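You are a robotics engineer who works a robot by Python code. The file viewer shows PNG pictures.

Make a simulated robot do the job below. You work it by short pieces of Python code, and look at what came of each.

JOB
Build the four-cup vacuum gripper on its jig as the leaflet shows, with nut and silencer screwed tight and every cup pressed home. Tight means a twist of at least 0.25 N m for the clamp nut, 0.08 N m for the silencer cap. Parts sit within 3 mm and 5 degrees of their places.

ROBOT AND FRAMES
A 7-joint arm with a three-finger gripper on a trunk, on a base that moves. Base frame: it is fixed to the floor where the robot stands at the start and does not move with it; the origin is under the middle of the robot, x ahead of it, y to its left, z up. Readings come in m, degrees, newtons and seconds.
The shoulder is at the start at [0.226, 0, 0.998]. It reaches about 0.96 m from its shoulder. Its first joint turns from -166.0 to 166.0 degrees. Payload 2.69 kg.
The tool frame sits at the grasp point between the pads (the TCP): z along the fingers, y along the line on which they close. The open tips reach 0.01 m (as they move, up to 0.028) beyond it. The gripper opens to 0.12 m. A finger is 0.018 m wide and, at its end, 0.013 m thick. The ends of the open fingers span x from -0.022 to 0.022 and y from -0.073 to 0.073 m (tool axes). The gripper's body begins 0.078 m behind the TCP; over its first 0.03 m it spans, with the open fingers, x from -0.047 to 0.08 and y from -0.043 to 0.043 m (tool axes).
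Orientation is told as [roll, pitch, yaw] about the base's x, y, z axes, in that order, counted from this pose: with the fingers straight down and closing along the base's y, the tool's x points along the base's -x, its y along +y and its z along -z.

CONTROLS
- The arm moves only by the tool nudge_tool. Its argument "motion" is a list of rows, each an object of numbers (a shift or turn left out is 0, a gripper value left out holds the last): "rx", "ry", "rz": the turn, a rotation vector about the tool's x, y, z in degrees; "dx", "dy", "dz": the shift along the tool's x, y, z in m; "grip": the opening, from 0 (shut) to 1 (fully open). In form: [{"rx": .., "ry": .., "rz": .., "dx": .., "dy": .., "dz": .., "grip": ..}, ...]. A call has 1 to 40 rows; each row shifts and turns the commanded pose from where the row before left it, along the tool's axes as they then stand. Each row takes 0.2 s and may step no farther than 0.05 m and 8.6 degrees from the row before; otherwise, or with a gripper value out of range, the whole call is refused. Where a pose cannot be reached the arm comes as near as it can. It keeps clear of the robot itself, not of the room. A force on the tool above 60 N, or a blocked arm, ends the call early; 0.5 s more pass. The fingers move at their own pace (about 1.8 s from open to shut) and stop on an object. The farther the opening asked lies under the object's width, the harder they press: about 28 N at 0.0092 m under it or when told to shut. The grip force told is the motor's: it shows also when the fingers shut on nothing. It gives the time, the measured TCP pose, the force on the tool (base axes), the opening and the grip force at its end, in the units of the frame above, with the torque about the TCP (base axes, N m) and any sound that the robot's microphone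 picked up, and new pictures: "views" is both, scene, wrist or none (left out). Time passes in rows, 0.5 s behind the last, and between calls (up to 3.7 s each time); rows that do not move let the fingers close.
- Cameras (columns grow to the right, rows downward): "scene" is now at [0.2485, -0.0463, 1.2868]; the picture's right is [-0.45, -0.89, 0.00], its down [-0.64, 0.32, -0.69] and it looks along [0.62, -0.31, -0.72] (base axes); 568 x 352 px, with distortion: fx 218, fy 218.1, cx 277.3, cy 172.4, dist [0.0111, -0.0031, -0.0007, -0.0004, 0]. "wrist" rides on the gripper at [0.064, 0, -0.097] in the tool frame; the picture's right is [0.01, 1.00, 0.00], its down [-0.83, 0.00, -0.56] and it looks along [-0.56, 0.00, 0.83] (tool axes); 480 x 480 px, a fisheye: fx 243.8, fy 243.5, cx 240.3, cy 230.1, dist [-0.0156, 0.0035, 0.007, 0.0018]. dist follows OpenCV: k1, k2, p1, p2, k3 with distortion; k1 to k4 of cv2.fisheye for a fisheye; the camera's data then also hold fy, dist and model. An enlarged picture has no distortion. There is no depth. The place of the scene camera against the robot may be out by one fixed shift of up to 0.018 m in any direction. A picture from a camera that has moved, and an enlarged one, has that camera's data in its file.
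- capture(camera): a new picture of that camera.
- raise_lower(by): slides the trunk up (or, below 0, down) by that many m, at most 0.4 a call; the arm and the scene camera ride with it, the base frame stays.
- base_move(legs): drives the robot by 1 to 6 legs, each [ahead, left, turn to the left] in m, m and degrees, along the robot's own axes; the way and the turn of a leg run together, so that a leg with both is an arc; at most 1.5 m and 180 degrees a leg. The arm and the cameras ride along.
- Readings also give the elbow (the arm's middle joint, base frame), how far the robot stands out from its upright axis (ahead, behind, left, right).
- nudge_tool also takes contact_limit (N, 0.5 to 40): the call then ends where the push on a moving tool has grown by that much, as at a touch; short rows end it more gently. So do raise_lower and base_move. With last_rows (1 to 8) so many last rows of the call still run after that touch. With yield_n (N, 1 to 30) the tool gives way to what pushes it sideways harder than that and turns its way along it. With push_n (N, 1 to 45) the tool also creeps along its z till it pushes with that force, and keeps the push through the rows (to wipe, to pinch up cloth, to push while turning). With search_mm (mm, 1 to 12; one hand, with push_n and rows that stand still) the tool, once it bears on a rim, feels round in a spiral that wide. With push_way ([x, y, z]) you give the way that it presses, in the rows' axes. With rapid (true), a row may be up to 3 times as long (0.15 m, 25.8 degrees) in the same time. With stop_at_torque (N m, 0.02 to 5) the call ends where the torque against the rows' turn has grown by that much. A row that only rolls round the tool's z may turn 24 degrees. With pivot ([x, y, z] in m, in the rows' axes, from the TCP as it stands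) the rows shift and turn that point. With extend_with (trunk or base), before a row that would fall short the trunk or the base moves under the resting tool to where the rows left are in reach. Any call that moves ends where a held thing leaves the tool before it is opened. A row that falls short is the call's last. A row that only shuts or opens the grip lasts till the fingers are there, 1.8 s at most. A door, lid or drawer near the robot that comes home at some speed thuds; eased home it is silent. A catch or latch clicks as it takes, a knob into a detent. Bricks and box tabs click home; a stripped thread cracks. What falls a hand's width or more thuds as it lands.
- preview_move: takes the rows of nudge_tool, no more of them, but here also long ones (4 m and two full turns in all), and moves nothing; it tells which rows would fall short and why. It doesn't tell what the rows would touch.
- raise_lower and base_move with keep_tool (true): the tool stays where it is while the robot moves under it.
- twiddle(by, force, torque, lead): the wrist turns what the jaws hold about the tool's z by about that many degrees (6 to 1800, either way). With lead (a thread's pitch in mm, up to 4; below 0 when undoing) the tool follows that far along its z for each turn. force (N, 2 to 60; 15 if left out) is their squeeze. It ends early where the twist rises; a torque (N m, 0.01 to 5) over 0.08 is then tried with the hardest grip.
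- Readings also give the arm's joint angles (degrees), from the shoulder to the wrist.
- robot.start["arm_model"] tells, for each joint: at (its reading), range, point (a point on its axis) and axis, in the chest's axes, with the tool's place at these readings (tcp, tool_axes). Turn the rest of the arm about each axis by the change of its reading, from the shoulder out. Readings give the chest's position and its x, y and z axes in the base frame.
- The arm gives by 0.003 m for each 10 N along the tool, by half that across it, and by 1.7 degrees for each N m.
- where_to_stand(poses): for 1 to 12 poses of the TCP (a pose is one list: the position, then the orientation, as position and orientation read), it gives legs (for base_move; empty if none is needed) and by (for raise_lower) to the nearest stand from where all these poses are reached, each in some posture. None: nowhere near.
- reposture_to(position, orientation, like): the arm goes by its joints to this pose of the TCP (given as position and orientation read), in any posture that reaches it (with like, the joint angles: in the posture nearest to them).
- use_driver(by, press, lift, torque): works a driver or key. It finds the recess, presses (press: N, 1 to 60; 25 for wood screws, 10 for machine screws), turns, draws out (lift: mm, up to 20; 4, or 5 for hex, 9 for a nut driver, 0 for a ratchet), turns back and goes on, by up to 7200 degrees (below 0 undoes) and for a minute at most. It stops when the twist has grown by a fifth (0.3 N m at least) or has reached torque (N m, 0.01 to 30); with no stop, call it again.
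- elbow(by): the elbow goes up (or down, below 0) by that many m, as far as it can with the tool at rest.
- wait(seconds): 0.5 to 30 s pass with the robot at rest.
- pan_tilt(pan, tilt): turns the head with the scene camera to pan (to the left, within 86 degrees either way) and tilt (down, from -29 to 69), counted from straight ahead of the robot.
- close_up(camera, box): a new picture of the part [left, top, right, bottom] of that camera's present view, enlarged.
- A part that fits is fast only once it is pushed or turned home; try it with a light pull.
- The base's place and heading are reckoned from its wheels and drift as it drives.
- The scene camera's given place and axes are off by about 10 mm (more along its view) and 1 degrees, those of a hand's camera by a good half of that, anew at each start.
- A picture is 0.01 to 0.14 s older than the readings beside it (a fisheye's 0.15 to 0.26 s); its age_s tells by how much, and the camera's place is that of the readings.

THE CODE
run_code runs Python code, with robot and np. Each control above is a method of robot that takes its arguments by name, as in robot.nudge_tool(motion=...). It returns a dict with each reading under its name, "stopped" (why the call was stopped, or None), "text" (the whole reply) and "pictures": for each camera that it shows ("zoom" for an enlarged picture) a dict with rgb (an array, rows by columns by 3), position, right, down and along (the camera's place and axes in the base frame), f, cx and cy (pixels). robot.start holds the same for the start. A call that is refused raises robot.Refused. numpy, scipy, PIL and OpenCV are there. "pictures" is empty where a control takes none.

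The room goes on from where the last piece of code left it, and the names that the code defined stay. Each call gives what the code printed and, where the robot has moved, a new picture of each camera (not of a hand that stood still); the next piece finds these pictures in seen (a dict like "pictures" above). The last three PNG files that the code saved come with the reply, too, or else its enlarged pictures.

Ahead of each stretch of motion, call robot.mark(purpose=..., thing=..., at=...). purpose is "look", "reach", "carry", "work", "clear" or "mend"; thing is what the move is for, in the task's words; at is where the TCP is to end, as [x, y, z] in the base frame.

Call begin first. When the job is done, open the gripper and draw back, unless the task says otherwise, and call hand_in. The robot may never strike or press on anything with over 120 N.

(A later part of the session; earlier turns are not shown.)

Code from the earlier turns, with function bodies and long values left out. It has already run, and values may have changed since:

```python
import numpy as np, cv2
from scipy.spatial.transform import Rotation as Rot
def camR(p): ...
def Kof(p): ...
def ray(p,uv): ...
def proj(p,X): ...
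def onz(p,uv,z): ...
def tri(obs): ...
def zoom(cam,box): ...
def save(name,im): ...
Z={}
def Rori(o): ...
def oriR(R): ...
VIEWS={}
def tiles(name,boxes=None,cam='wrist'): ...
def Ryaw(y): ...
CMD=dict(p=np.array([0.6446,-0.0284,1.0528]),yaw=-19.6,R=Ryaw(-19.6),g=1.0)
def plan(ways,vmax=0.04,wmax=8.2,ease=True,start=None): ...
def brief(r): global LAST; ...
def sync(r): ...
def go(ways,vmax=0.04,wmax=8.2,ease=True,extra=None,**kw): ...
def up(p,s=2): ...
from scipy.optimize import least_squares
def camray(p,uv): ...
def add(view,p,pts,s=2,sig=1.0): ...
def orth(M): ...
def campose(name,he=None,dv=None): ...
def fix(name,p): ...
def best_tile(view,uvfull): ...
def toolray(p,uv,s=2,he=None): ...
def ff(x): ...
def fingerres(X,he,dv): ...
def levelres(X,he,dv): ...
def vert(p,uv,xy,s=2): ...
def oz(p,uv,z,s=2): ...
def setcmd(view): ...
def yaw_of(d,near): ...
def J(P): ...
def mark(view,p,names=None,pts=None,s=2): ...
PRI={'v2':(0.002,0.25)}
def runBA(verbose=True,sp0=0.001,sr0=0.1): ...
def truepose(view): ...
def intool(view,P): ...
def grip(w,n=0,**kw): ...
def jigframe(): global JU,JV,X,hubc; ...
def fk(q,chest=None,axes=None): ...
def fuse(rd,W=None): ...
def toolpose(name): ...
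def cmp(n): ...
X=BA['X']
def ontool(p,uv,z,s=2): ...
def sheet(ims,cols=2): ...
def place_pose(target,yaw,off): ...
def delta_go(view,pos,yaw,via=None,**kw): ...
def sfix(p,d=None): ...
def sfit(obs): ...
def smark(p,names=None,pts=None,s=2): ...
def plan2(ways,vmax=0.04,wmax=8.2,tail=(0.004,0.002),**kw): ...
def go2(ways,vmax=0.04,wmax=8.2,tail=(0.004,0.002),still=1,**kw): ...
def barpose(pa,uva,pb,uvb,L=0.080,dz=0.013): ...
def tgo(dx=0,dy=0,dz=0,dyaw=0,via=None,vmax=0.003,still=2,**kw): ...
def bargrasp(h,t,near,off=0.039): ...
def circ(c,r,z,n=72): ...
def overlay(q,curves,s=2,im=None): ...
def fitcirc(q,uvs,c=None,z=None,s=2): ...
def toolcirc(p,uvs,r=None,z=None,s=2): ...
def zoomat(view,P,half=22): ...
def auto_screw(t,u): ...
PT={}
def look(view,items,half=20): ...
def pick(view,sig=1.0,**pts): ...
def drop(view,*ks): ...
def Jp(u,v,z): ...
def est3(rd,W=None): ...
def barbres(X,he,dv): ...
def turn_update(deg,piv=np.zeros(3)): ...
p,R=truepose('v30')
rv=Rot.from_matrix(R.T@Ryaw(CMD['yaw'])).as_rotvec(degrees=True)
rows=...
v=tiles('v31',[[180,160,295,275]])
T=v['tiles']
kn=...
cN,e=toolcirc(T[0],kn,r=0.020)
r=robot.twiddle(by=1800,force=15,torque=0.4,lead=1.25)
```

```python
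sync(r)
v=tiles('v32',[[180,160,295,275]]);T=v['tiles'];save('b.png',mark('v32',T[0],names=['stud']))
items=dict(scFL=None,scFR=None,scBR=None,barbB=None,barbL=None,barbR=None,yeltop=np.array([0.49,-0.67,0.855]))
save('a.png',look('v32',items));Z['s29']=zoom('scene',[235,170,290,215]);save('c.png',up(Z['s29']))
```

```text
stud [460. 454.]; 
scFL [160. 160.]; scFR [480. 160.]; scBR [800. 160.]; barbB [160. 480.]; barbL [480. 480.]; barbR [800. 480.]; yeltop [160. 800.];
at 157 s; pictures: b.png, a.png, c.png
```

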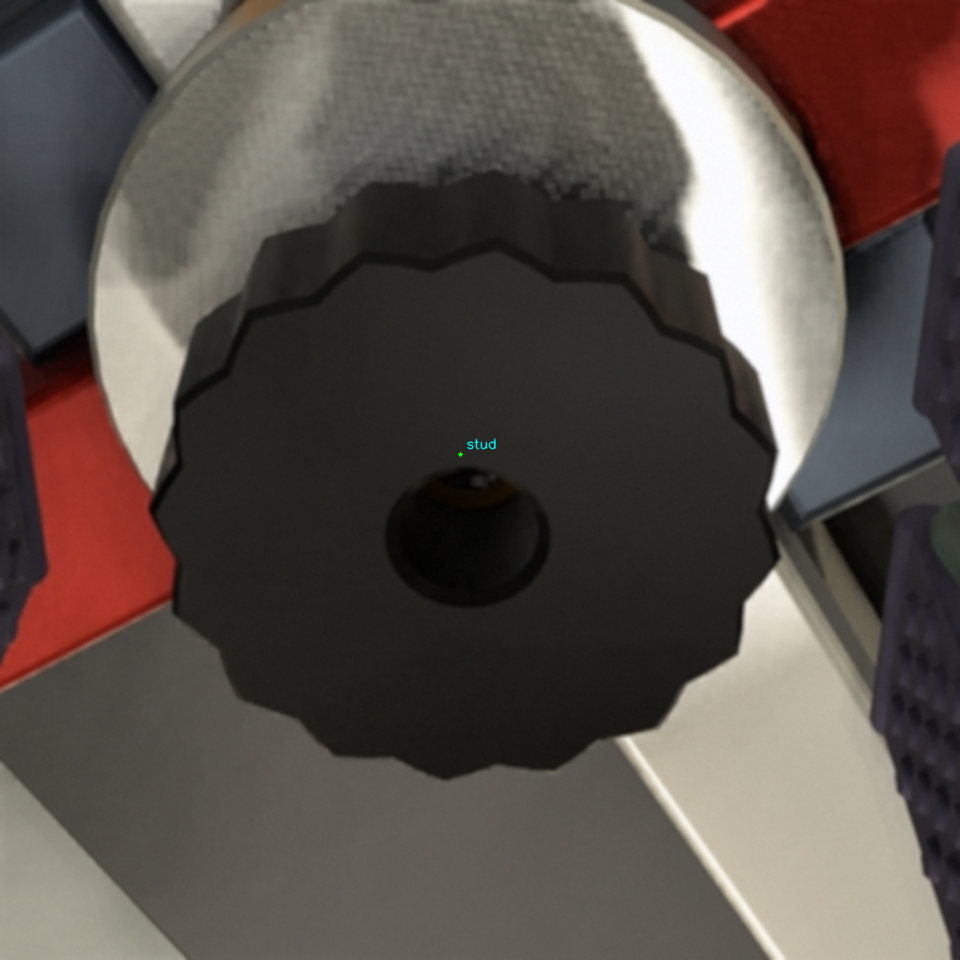

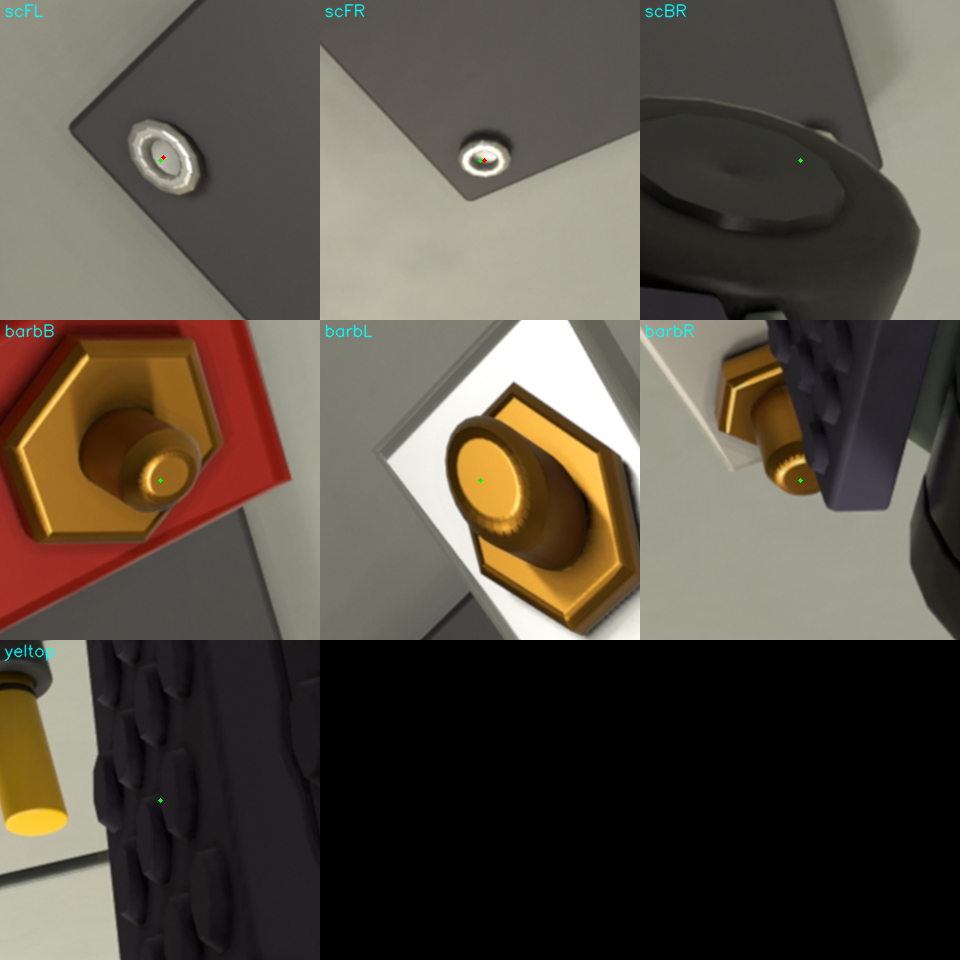

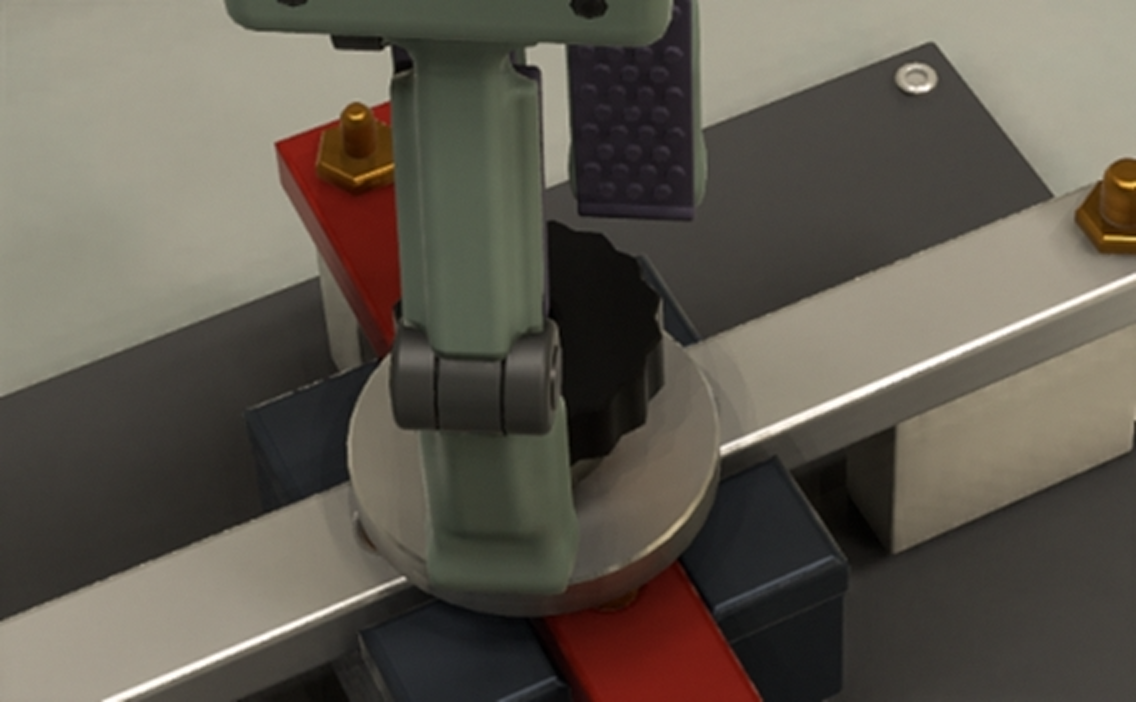

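```python
pick('v32',barbB=(166,474),barbL=(488,478),barbR=(800,479),yeltop=(36,822))
runBA(['yeltop'],sp0=0.0006,sr0=0.07);jigframe();cmp('v32')
kn=[(497,238),(626,272),(724,349),(777,452),(779,557),(738,654),(659,727),(555,770),(446,779),(336,755),(242,698),(173,612),(151,511),(175,404),(246,311),(364,251)]
cN,e=toolcirc(T[0],kn,r=0.020);print(cN,e,intool('v32',X['stud']),'nut top z',truepose('v32')[0][2]-cN[2]+0.0005,'before',0.9131-0.0161)
```

```text
rms 0.52 he mm [-1.42  1.17  9.92] +- [0.18 0.17 0.5 ] deg [-0.388  0.646  0.013] +- [0.031 0.034 0.056]
  v18 [-0.16 -0.31  0.18] [-0.034  0.052 -0.01 ]
  v20 [0.26 0.09 0.27] [-0.    -0.007  0.005]
  v22 [-0.11 -0.04 -0.15] [-0.065 -0.02   0.011]
  v25 [ 0.03 -0.07  0.  ] [ 0.021 -0.069  0.01 ]
  v28 [-0.06  0.12  0.24] [ 0.036 -0.022  0.02 ]
  v29 [-0.16 -0.33 -0.71] [ 0.021 -0.073 -0.01 ]
  v30 [-0.37  0.08 -1.43] [ 0.062  0.044 -0.16 ]
  v32 [-0.37  0.11  0.19] [ 0.025 -0.029  0.045]
  outliers []
   yeltop [ 0.4521 -0.6806  0.8456] [5.4 8.9 3.8]
v32 [ 0.6381 -0.3495  0.9116] [   0.17    0.17 -139.17] (array([ 0.6, -1.1, -0. ]), array([-0.07,  0.03, -0.03])) (array([ 0.4,  0.2, -0.2]), array([-0.03,  0.08, -0.05])) (array([ 0.1,  0.2, -0.4]), array([ 0.03, -0.08, -0.04]))
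[-0.0001 -0.      0.0171  0.02  ] 0.11 [ 0.0002 -0.0003  0.0273] nut top z 0.8949824569219857 before 0.897
at 157 s; pictures: none, as the robot has not moved
```

```python
r=robot.twiddle(by=1800,force=15,torque=0.4,lead=1.2)
brief(r);sync(r);print(r['text'],fuse(r)[0])
v=tiles('v33',[[180,160,295,275]]);T=v['tiles'];save('b.png',mark('v33',T[0],names=['stud']))
```

```text
t 203.8 stop the twist at the wrist rose to the torque asked for pos [0.6381, -0.3505, 0.911] ori [0.2, 0.1, -75.4] F [-1.0, 0.6, -0.4] T [0.0, 0.0, 0.04] open 0.0579 gf 0.1
   q [90.2, 88.9, -64.2, 129.2, -74.0, 110.2, -82.6] elbow [0.3177, -0.4435, 1.0116] cmd [ 0.6387 -0.3506  0.9116] -139.2 chest z 1.0036
    {'mean force': [0.06, 0.32, -0.05], 'stops so far': 1, 'fingers rolled': 524.0, 'strokes': 5}
clock: 203.8
position: [0.6381, -0.3505, 0.911]
orientation: [0.2, 0.1, -75.4]
ft_force: [-1.0, 0.6, -0.4]
mean force: [0.06, 0.32, -0.05]
ft_torque: [0.0, 0.0, 0.04]
opening: 0.0579
grip_force: 0.1
joint angles: [90.2, 88.9, -64.2, 129.2, -74.0, 110.2, -82.6]
elbow: [0.3177, -0.4435, 1.0116]
trunk travel left (down, up): [-0.58, 0.033]
robot x, y, heading: [0.1943, -0.0202, -19.8]
stands out: [0.581, 0.306, 0.306, 0.427]
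chest position: [0.3137, -0.0614, 1.0036]
chest axes: [[0.9418, -0.3361, 0.0], [0.3361, 0.9418, 0.0], [0.0, 0.0, 1.0]]
head pan, tilt: [-26.6, 46.0]
stops so far: 1
fingers rolled: 524.0
strokes: 5
stopped: the twist at the wrist rose to the torque asked for [ 0.6383 -0.3501  0.9114]
stud [475. 445.];
at 204 s; pictures: scene, wrist, b.png
```

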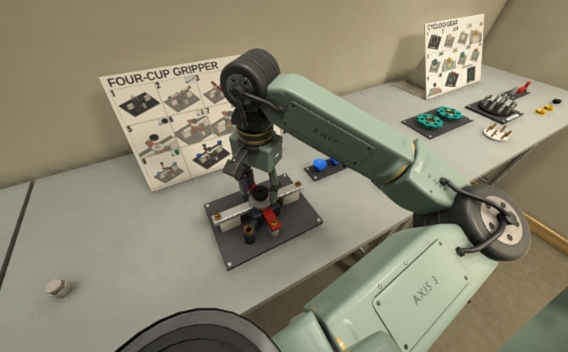

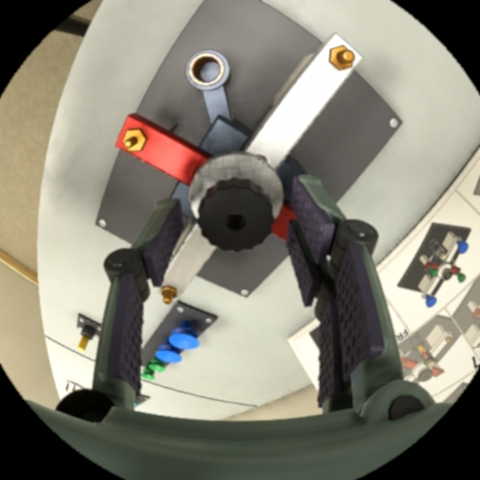

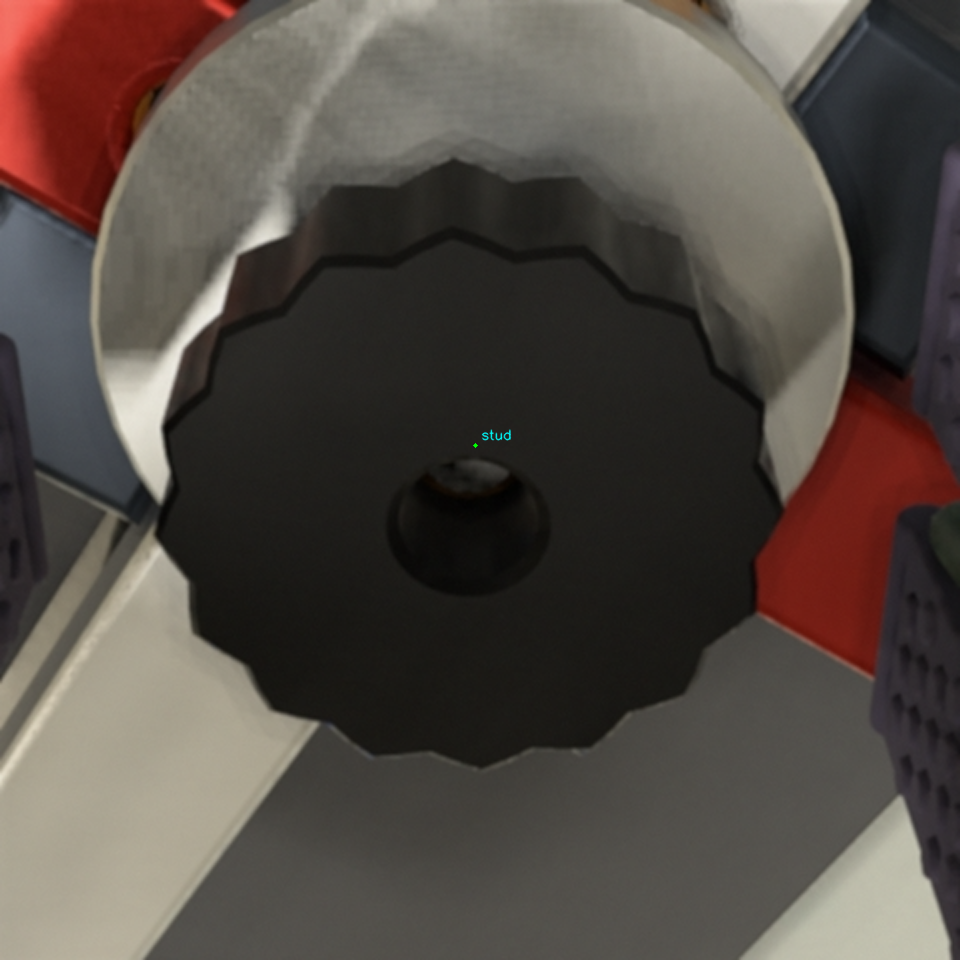

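```python
items=dict(scFR=None,scBR=None,scBL=None,barbF=None,barbL=None,barbR=None,yeltop=None,rk1=Jp(0.112,-0.168,0.808),rk2=Jp(0.06,-0.168,0.808))
q=fix('v18',VIEWS['v18']['tiles'][7]);items['rk2']=oz(q,(286,181),0.809,1);items['rk1']=oz(q,(385,338),0.809,1)
save('a.png',look('v33',items));T.append(zoom('wrist',[135,312,205,382]));save('b.png',up(T[-1]));tc33=T[-1]
Z['s29']=zoom('scene',[235,170,290,215]);save('c.png',up(Z['s29']))
```

```text
scFR [160. 160.]; scBR [480. 160.]; scBL [800. 160.]; barbF [160. 480.]; barbL [480. 480.]; barbR [800. 480.]; yeltop [160. 800.]; rk1 [480. 800.]; rk2 [800. 800.];
at 204 s; pictures: a.png, b.png, c.png
```

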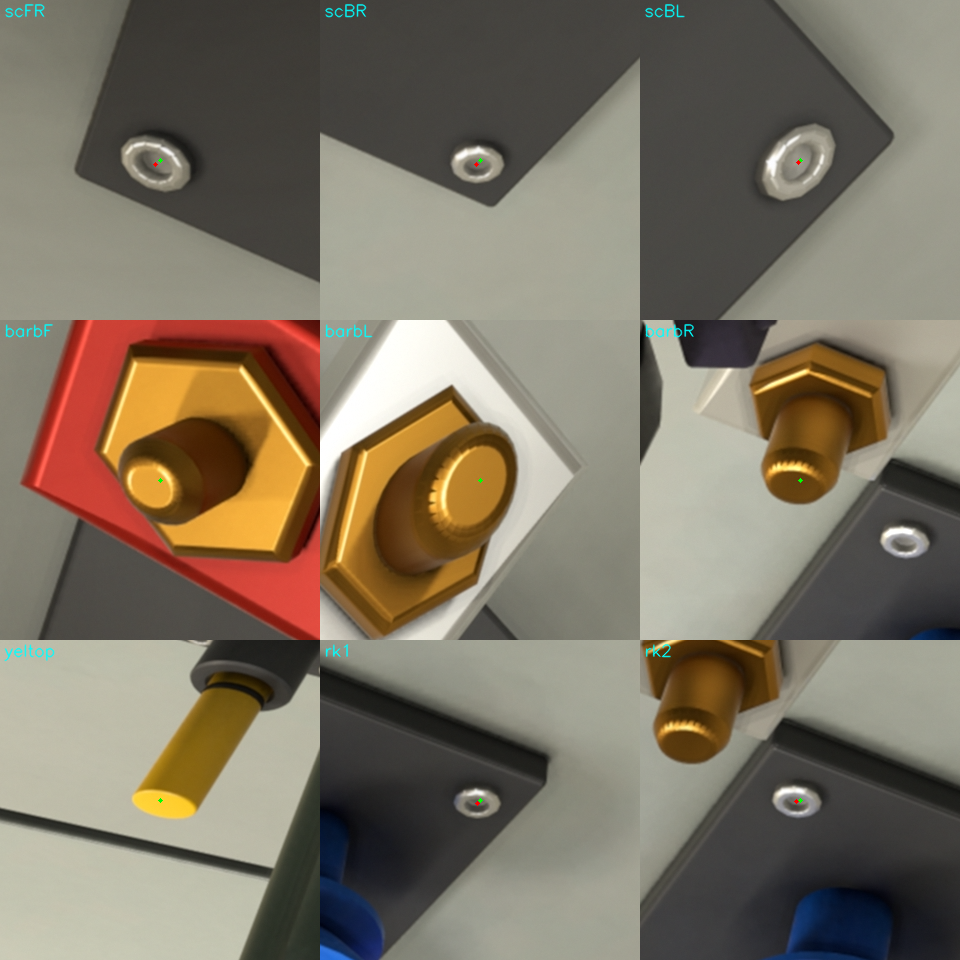

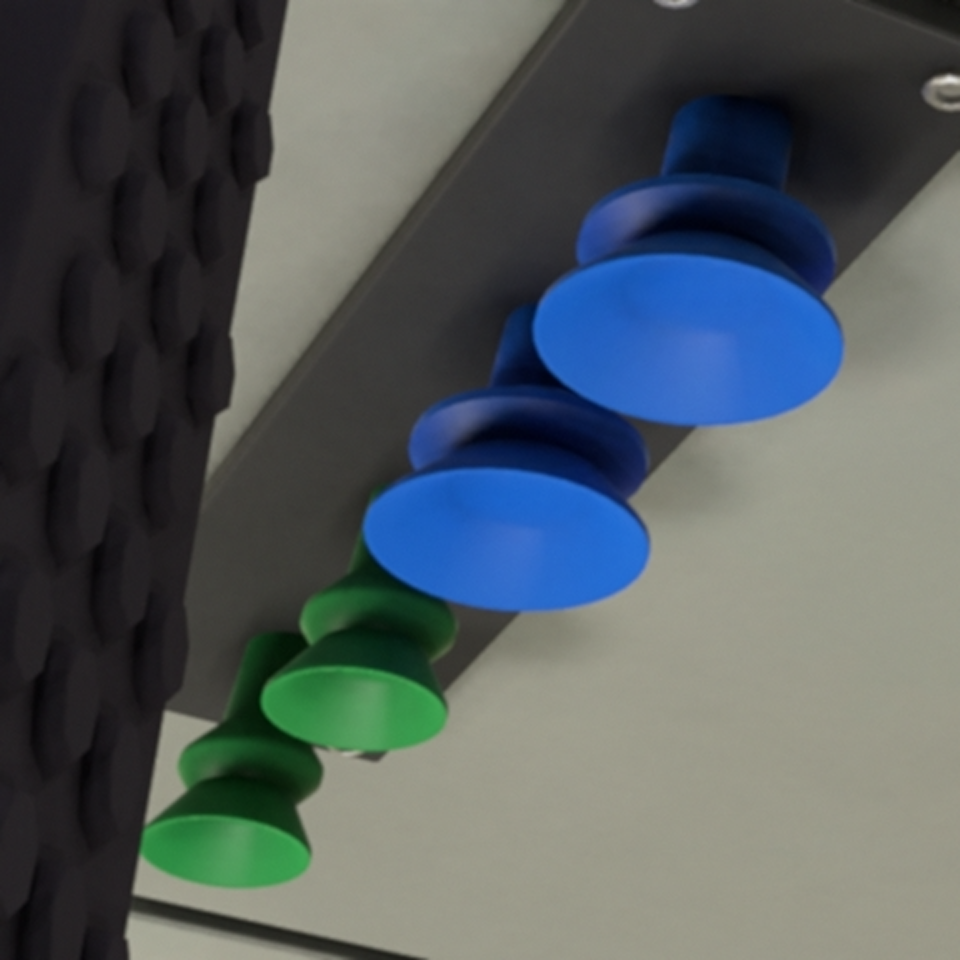

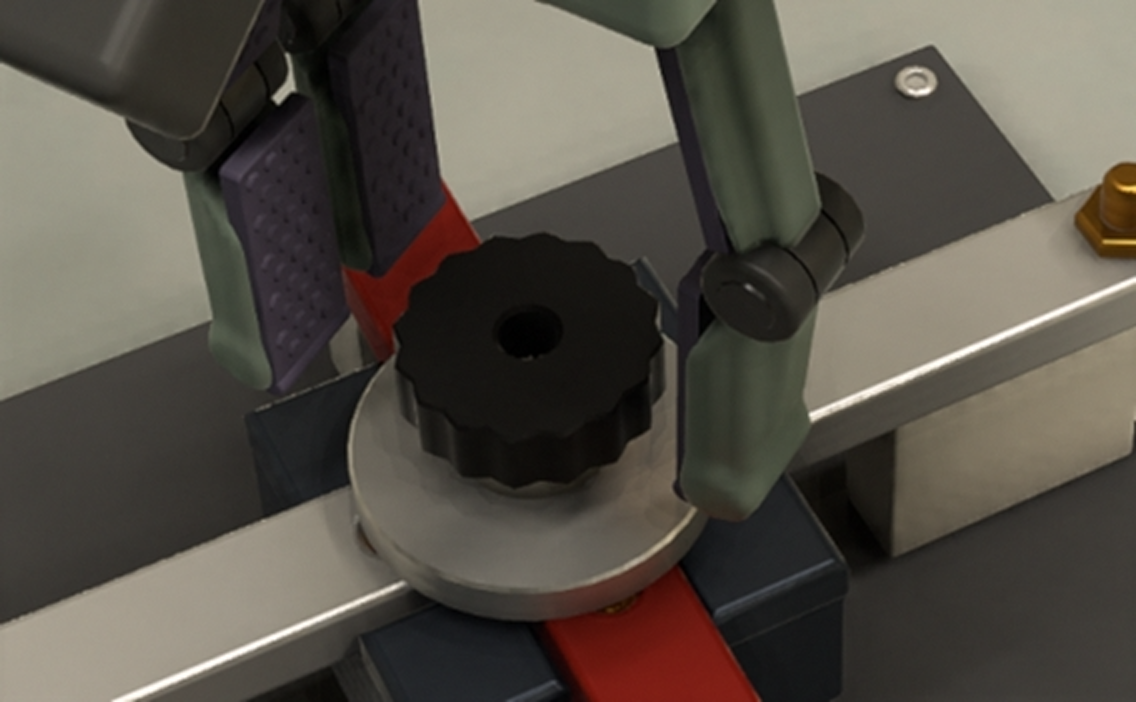

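```python
pick('v33',barbF=(149,488),barbL=(475,484),barbR=(797,486),yeltop=(163,804))
runBA(['yeltop','rk1','rk2'],sp0=0.0006,sr0=0.07);jigframe();cmp('v33')
kn=[(453,227),(586,245),(698,309),(764,403),(783,512),(756,614),(687,693),(590,748),(482,769),(372,757),(272,709),(195,634),(157,535),(163,427),(218,327),(321,256)]
cN,e=toolcirc(T[0],kn,r=0.020);print(cN,e,'nut top z',truepose('v33')[0][2]-cN[2]+0.0005)
y=X['yeltop'];q=fix('v5',VIEWS['v5']['tiles'][8])
print('top',fitcirc(q,[(200,371),(262,372),(231,357),(231,384)],z=y[2],s=1))
print('ring',fitcirc(q,[(223,241),(252,235),(281,247)],c=y,s=1),'holder top',fitcirc(q,[(205,229),(305,236),(255,210),(290,254),(215,245)],c=y,s=1))
for u in [(188,131),(328,130),(339,201)]: print(oz(q,u,0.808,1))
Z['s33']=zoom('scene',[190,165,330,275]);save('a.png',smark(Z['s33'],names=['scFL','scFR','scBL','scBR','tube','barbL','barbR','barbF','rk1','rk2']))
```

```text
rms 0.52 he mm [-1.4   1.19  9.92] +- [0.17 0.16 0.5 ] deg [-0.386  0.644  0.016] +- [0.029 0.032 0.056]
  v20 [0.28 0.06 0.27] [-0.    -0.007  0.005]
  v22 [-0.14 -0.1  -0.1 ] [-0.064 -0.018  0.013]
  v25 [ 0.01 -0.12  0.05] [ 0.022 -0.066  0.012]
  v28 [-0.08  0.06  0.29] [ 0.037 -0.019  0.021]
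  v29 [-0.18 -0.39 -0.67] [ 0.023 -0.068 -0.009]
  v30 [-0.39  0.06 -1.39] [ 0.059  0.044 -0.155]
  v32 [-0.44  0.08  0.23] [ 0.023 -0.03   0.038]
  v33 [ 0.29  0.37 -0.38] [-0.011 -0.025 -0.026]
  outliers []
   yeltop [ 0.4561 -0.6741  0.8484] [1.4 2.5 1.1]
   rk1 [ 0.6542 -0.559   0.8065] [0.5 2.8 2.2]
   rk2 [ 0.6141 -0.5465  0.8059] [0.4 2.1 1.8]
v33 [ 0.6383 -0.3498  0.9107] [  0.27  -0.04 -75.44] (array([-0.2, -0.7,  0.3]), array([0.12, 0.1 , 0.04])) (array([ 0.1, -0.1,  0.9]), array([-0.04, -0.  ,  0.03])) (array([-1.1, -0.6, -0.7]), array([0.  , 0.  , 0.02]))
[0.0003 0.     0.0179 0.02  ] 0.12 nut top z 0.8932651569517744
top (array([ 0.8484,  0.4557, -0.6746,  0.0071]), np.float64(3.84009127322605e-05))
ring (array([ 0.8026,  0.443 , -0.6962,  0.0428]), np.float64(0.003805471438959672)) holder top (array([ 0.8198,  0.4313, -0.6934,  0.0121]), np.float64(0.0004673624870414339))
[ 0.4494 -0.6453  0.808 ]
[ 0.4815 -0.6557  0.808 ]
[ 0.4706 -0.6881  0.808 ]
scFL [374. 629.]; scFR [944. 348.]; scBL [233. 256.]; scBR [727.  66.]; tube [495. 410.]; barbL [293. 314.]; barbR [813. 104.]; barbF [659. 348.]; rk1 [873.  23.]; rk2 [924.  80.];
at 204 s; pictures: a.png
```

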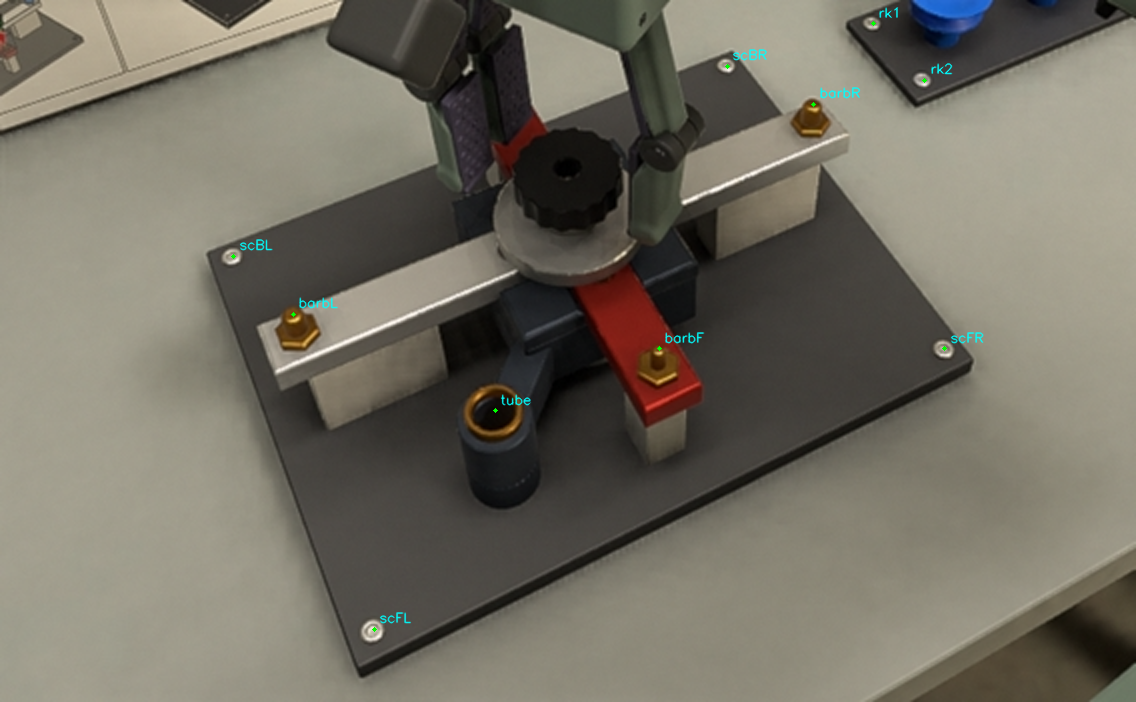

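```python
q=fix('v22',PT['v22']['tube']);tb=X['tube']
print('bore bottom',fitcirc(q,[(358,420),(385,455),(393,500),(380,560),(345,610),(305,640)],c=tb))
print('bore top',fitcirc(q,[(470,376),(560,430),(583,500),(560,590),(480,670),(400,703)],c=tb))
Z['lf6']=zoom('scene',[165,105,235,150]);save('a.png',up(Z['lf6']))
Z['lf7']=zoom('scene',[175,80,245,125]);save('b.png',up(Z['lf7']))
```

```text
bore bottom (array([ 0.8289,  0.6409, -0.27  ,  0.0064]), np.float64(0.0005102564636934401))
bore top (array([ 0.8552,  0.58  , -0.2607,  0.0072]), np.float64(0.0003355006109254108))
at 204 s; pictures: a.png, b.png
```

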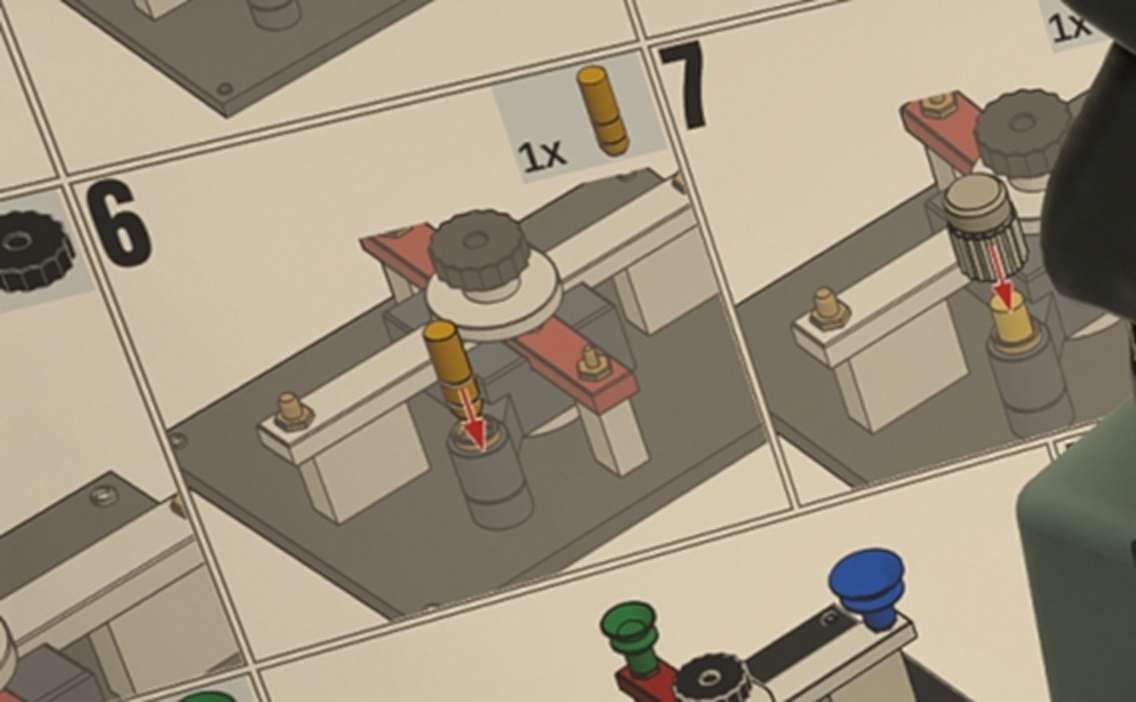

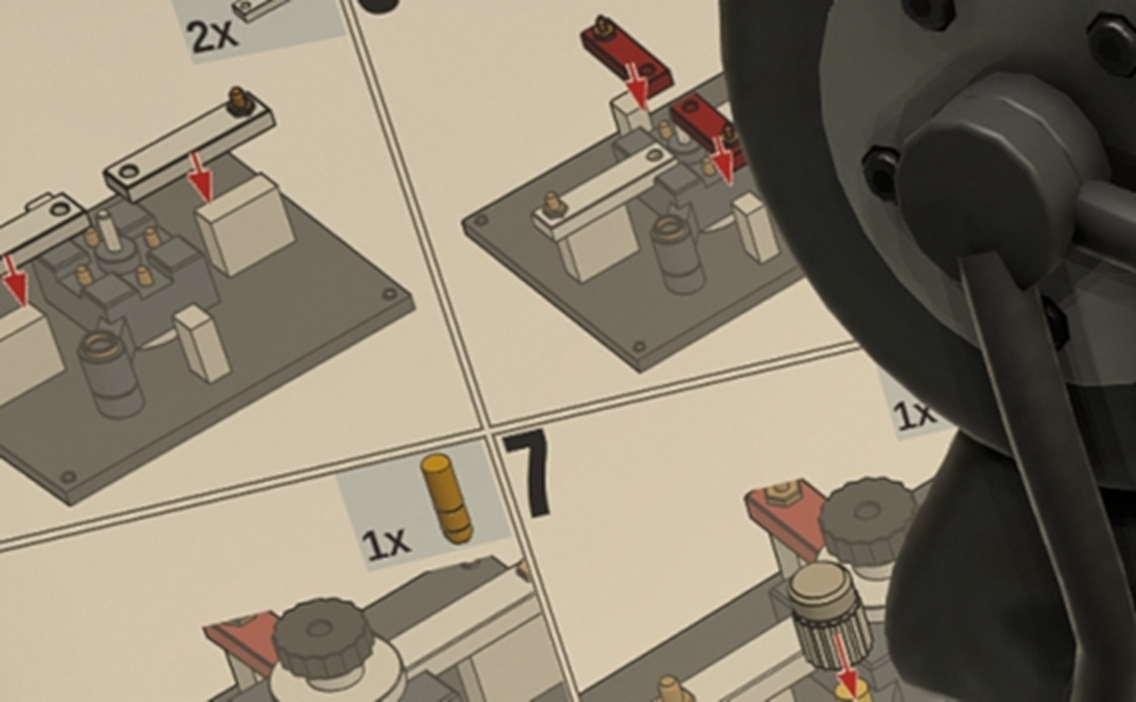

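```python
p,R=truepose('v33');CMD.update(p=p,R=Rori([0.15,-0.02,-75.4]),yaw=-75.4)
robot.mark(purpose='reach',thing='ejector cartridge',at=[0.456,-0.674,0.8624])
y=X['yeltop'];p0=CMD['p']
r=go2([((p0[0],p0[1],0.935),CMD['yaw'],None),((0.57,-0.47,0.93),-88,0.034/0.12),((y[0]+0.006,y[1]+0.012,0.905),-110,None),((y[0],y[1],0.882),-110,None)],tail=(0.005,0.002),still=2)
v=tiles('v34',[[195,150,280,250]]);T=v['tiles'];save('a.png',mark('v34',T[0],names=['yeltop']))
```

```text
t 207.1 stop None pos [0.4555, -0.6746, 0.8818] ori [0.0, 0.1, -110.1] F [0.4, 0.9, 0.3] T [-0.02, 0.02, -0.02] open 0.034 gf 0.1
   q [106.8, 99.4, -83.7, 80.9, -81.6, 97.6, -114.4] elbow [0.226, -0.4025, 1.0638] cmd [ 0.4561 -0.6741  0.882 ] -110.0 chest z 1.0017
    {'mean force': [0.05, -0.08, -0.3], "joints allow a turn about the tool's z of": [240.0, -50.0], 'stops so far': 1}
yeltop [486. 558.];
at 207 s; pictures: scene, wrist, a.png
```

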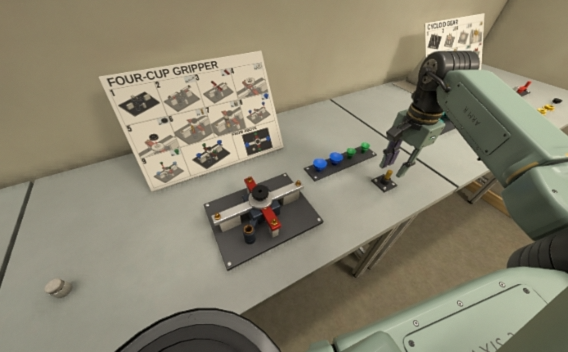

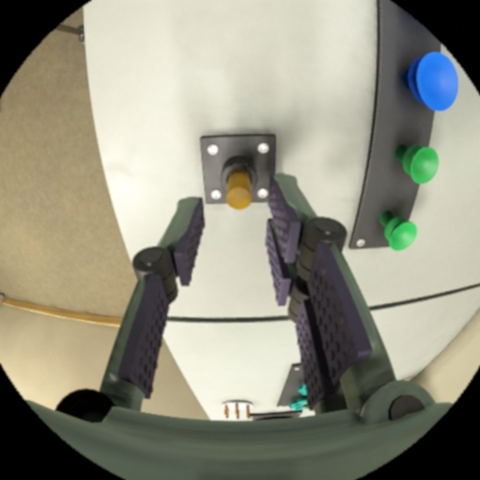

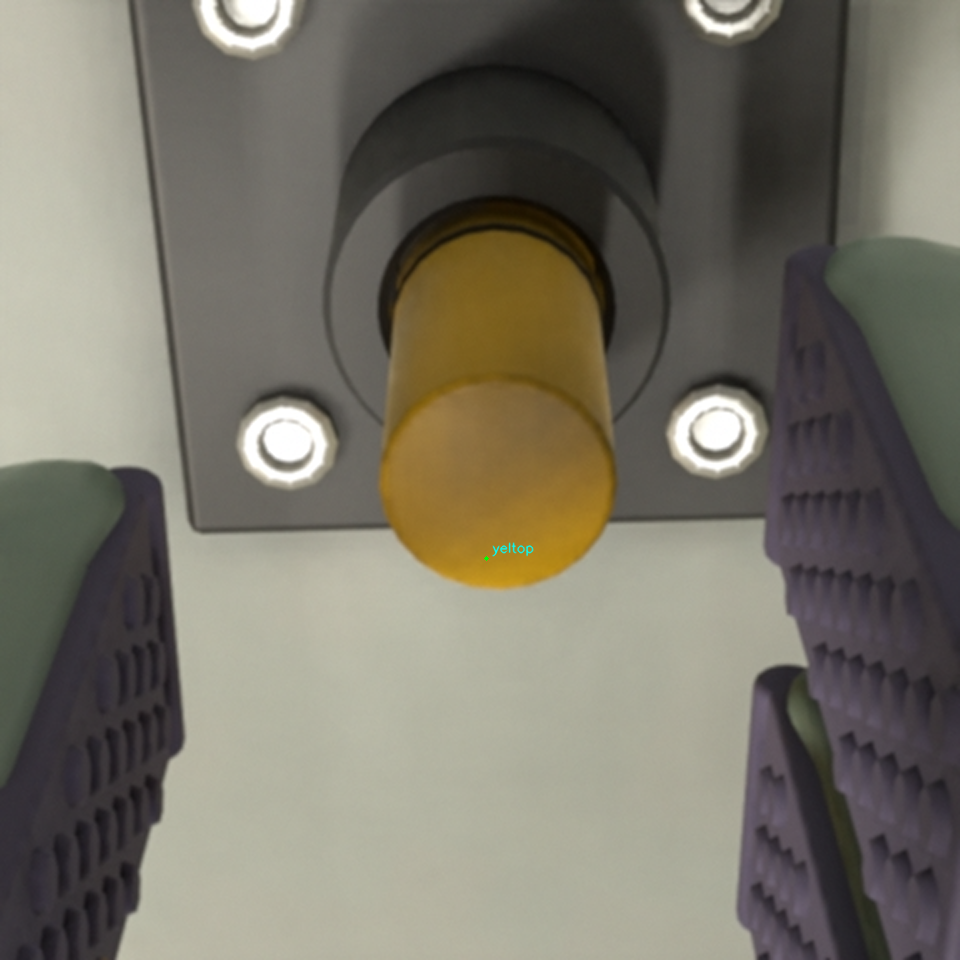

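```python
add('v34',T[0],dict(yeltop=(498,484),ysc3=(717,430)),sig=1.5)
for b in [[398,45,468,118],[385,132,450,195],[370,200,430,260]]: T.append(zoom('wrist',b))
save('a.png',up(T[1]));save('b.png',up(T[2]));save('c.png',up(T[3]))
```

```text
at 207 s; pictures: a.png, b.png, c.png
```

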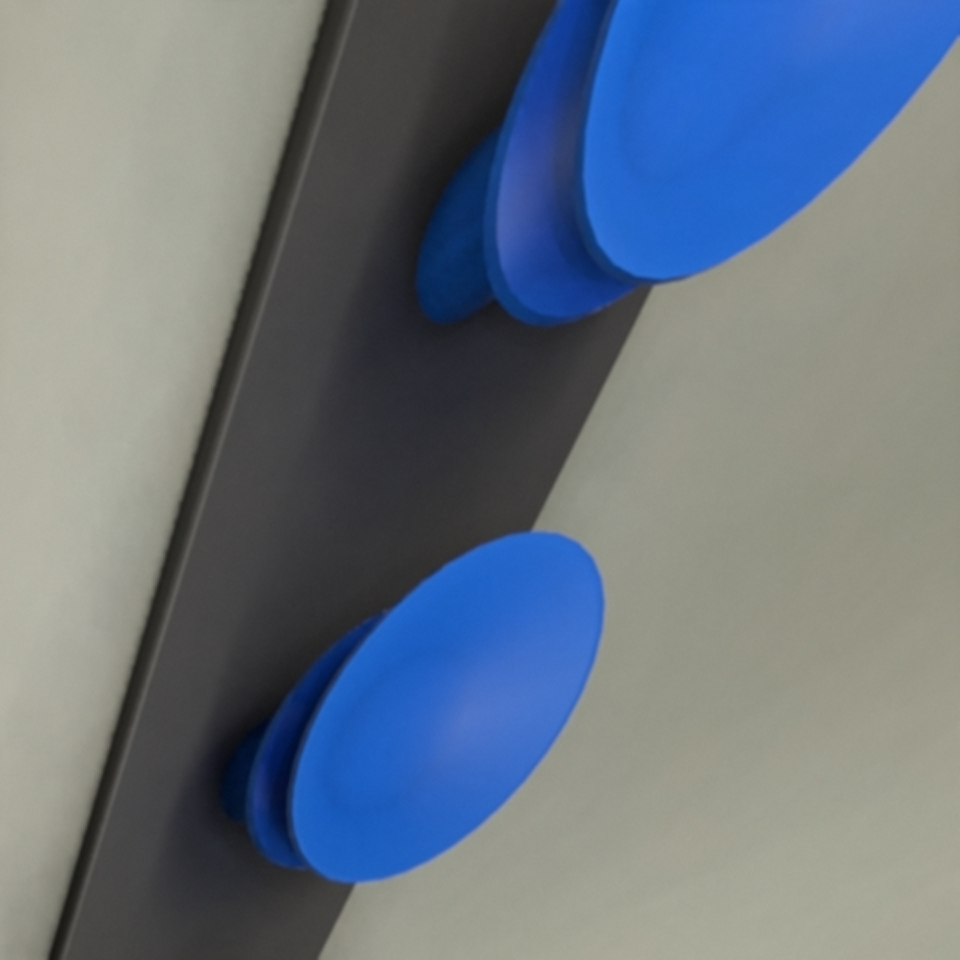

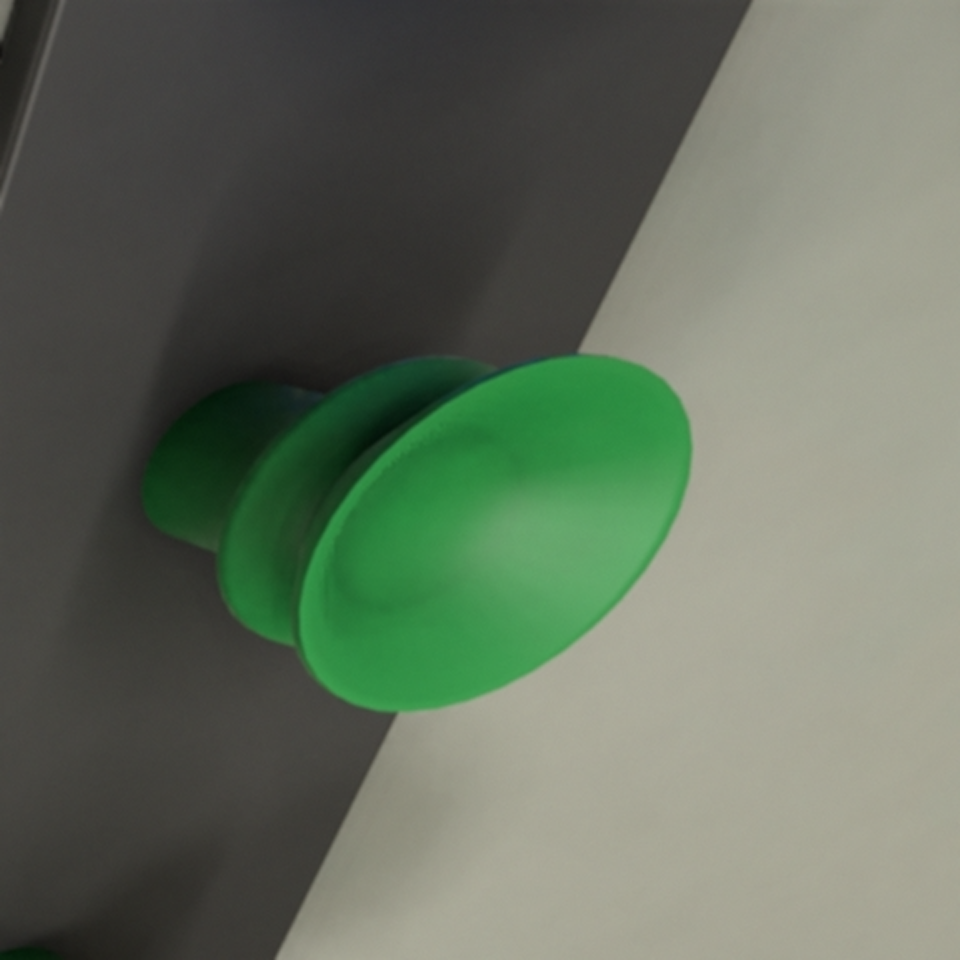

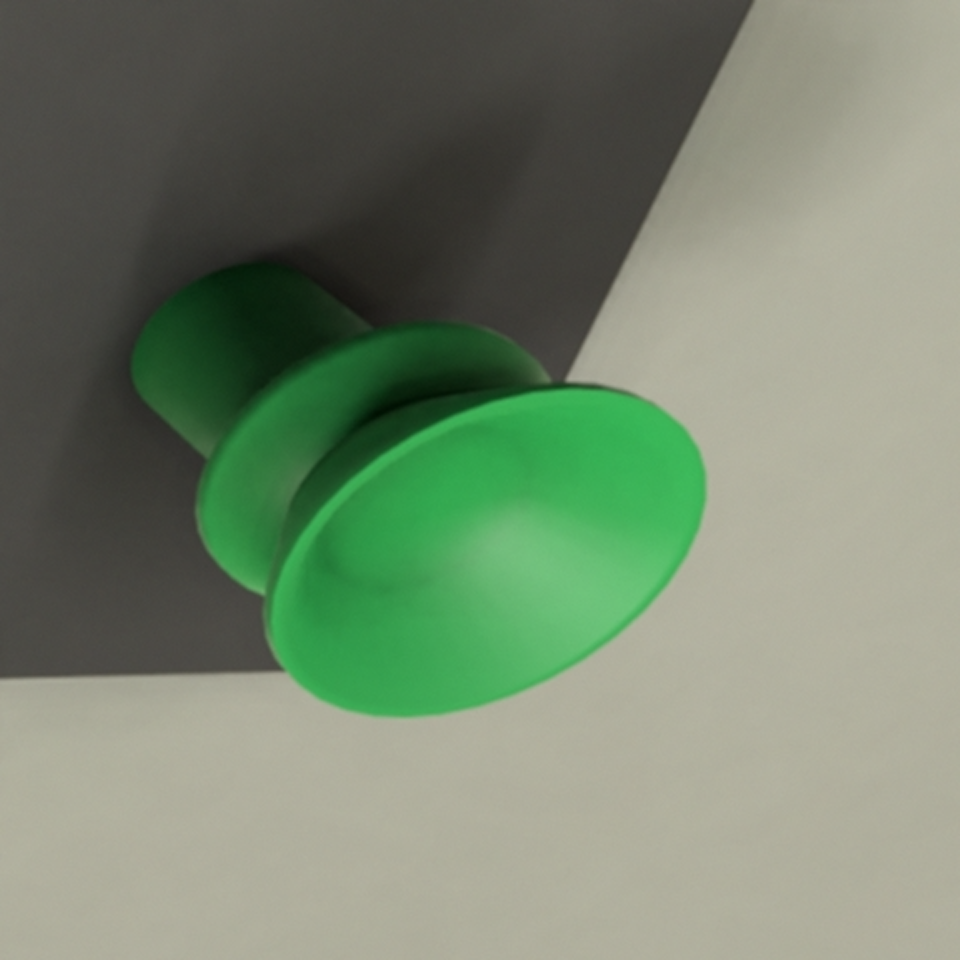

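```python
runBA(['yeltop','ysc3'],sp0=0.0006,sr0=0.07);jigframe();cmp('v34')
rim=[(380,480),(498,376),(616,478),(498,589),(412,405),(585,405),(420,562),(580,560)]
print(intool('v34',X['yeltop']),toolcirc(T[0],rim,r=0.007),toolcirc(T[0],[(323,300),(495,140),(670,300),(370,190),(622,190),(378,420),(620,418)],r=0.012))
def fit2(sets,z0=0.835,r0=0.015):
    def f(x): return [np.linalg.norm(oz(q,u,x[2],s)[:2]-x[:2])-x[3] for q,us,s in sets for u in us]
    q,us,s=sets[0];P=np.mean([oz(q,u,z0,s) for u in us],0)
    x=least_squares(f,[P[0],P[1],z0,r0],x_scale=0.001);return x.x,round(np.abs(x.fun).max()*1e3,2)
qa=fix('v33',tc33)
CUP={}
CUP['b1']=fit2([(qa,[(534,328),(680,254),(843,345),(710,424),(580,270),(800,285),(590,395)],2),(fix('v18',VIEWS['v18']['tiles'][7]),[(30,221),(213,352),(170,387),(120,250),(180,297),(60,352)],1)])
CUP['b2']=fit2([(qa,[(363,526),(495,468),(650,545),(525,609),(420,585),(600,492)],2),(fix('v34',T[1]),[(291,810),(355,882),(604,605),(540,531),(385,615),(520,777)],2)])
CUP['g1']=fit2([(qa,[(262,698),(345,666),(447,714),(370,749),(290,732),(420,685)],2),(fix('v34',T[2]),[(299,612),(395,712),(692,450),(590,354),(420,415),(580,636)],2)])
CUP['g2']=fit2([(qa,[(142,843),(215,815),(311,856),(235,887),(165,872),(285,830)],2),(fix('v34',T[3]),[(270,620),(400,717),(706,490),(580,388),(400,440),(580,660)],2)])
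for k,c in CUP.items(): print(k,c,J(c[0][:3]))
g=CUP['g2'][0];q=fix('v34',T[3])
print('green bellows',fitcirc(q,[(195,510),(240,415),(330,345),(440,321),(530,355),(230,575)],c=g),'stem base',fitcirc(q,[(132,360),(160,305),(210,272),(260,261),(135,385)],c=g))
g=CUP['b1'][0];q=fix('v18',VIEWS['v18']['tiles'][7])
print('blue bellows',fitcirc(q,[(110,217),(180,237),(230,280),(252,325),(230,353)],c=g,s=1),'stem base',fitcirc(q,[(225,231),(255,242),(280,270),(283,285)],c=g,s=1))
```

```text
rms 0.53 he mm [-1.45  1.18  9.92] +- [0.17 0.16 0.5 ] deg [-0.389  0.648  0.017] +- [0.029 0.032 0.048]
  v22 [-0.1  -0.06 -0.14] [-0.058 -0.02   0.019]
  v25 [-0.01 -0.07 -0.01] [ 0.027 -0.075  0.014]
  v28 [-0.05  0.1   0.25] [ 0.043 -0.022  0.027]
  v29 [-0.15 -0.35 -0.7 ] [ 0.029 -0.071 -0.002]
  v30 [-0.39  0.17 -1.44] [ 0.058  0.034 -0.157]
  v32 [-0.47  0.15  0.19] [ 0.022 -0.03   0.009]
  v33 [ 0.32  0.4  -0.4 ] [-0.004 -0.023 -0.006]
  v34 [-0.11 -0.29  0.11] [ 0.001  0.004 -0.001]
  outliers [('v32', 'barbR', [-3.3, 1.2])]
   yeltop [ 0.4586 -0.6693  0.8503] [0.5 0.8 0.7]
   ysc3 [ 0.4694 -0.6905  0.8066] [0.5 0.9 0.9]
v34 [ 0.4546 -0.6748  0.8819] [   0.04    0.08 -110.07] (array([ 0.9,  0.2, -0.1]), array([ 0.03,  0.03, -0.03])) (array([ 0.4,  0.3, -0. ]), array([-0.05,  0.01,  0.01])) (array([-1.2,  0.5, -0.4]), array([ 0.07, -0.07,  0.  ]))
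[0.0065 0.0018 0.0316] (array([ 0.0572, -0.0007, -0.0873,  0.007 ]), np.float64(0.0)) (array([ 0.052 ,  0.0012, -0.0873,  0.012 ]), np.float64(0.0))
b1 (array([ 0.6263, -0.5778,  0.8354,  0.0201]), np.float64(0.54)) [ 0.0603 -0.2209  0.8354]
b2 (array([ 0.6073, -0.6337,  0.836 ,  0.0199]), np.float64(0.46)) [ 0.0598 -0.2799  0.836 ]
g1 (array([ 0.5886, -0.6911,  0.8359,  0.014 ]), np.float64(0.49)) [ 0.06   -0.3402  0.8359]
g2 (array([ 0.57  , -0.7487,  0.8357,  0.0141]), np.float64(0.42)) [ 0.0604 -0.4008  0.8357]
green bellows (array([ 0.8231,  0.5747, -0.7553,  0.0122]), np.float64(0.00016018952297019474)) stem base (array([ 0.8045,  0.5636, -0.7409,  0.0071]), np.float64(9.816405565887549e-05))
blue bellows (array([ 0.8227,  0.6271, -0.5862,  0.0174]), np.float64(0.000565512967790012)) stem base (array([ 0.8046,  0.6267, -0.5649,  0.0088]), np.float64(0.00026151132067781316))
at 207 s; pictures: none, as the robot has not moved
```

```python
def toolcirc(p,uvs,r=None,z=None,s=2,z0=0.02):
    P=np.mean([ontool(p,u,z if z is not None else z0,s) for u in uvs],0)
    def f(x):
        zz=x[2] if z is None else z;rr=x[3] if r is None else r
        return [(np.linalg.norm(ontool(p,u,zz,s)[:2]-x[:2])-rr)*0.11/(zz+0.0873) for u in uvs]
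    x=least_squares(f,[P[0],P[1],P[2],r or 0.01],x_scale=0.001,bounds=([-.2,-.2,-0.04,0.001],[.2,.2,0.2,0.1]));return x.x,round(np.abs(x.fun).max()*1e3,2)
c,e=toolcirc(T[0],rim,z=0.0316);print(c,e,toolcirc(T[0],rim,r=0.007))
r=tgo(dx=c[0],dy=c[1],dz=0.018,via=0.25,vmax=0.006,still=2)
v=tiles('v35',[[195,170,280,260]]);T=v['tiles'];save('a.png',mark('v35',T[0],names=['yeltop']))
```

```text
[0.0065 0.0018 0.0634 0.0069] 0.14 (array([0.0061, 0.0018, 0.0325, 0.007 ]), np.float64(0.14))
t 208.4 stop None pos [0.4612, -0.6673, 0.8652] ori [0.0, 0.1, -110.0] F [0.7, 0.0, 0.1] T [0.0, -0.04, 0.0] open 0.034 gf 0.0
   q [107.2, 98.1, -84.6, 83.4, -82.4, 96.2, -112.6] elbow [0.2198, -0.4019, 1.058] cmd [ 0.46   -0.6686  0.864 ] -110.0 chest z 1.0017
    {'mean force': [-0.29, 0.03, -0.26], "joints allow a turn about the tool's z of": [260.0, -60.0], 'stops so far': 1}
   fused [ 0.4616 -0.6675  0.8645]
yeltop [427. 652.];
at 208 s; pictures: scene, wrist, a.png
```

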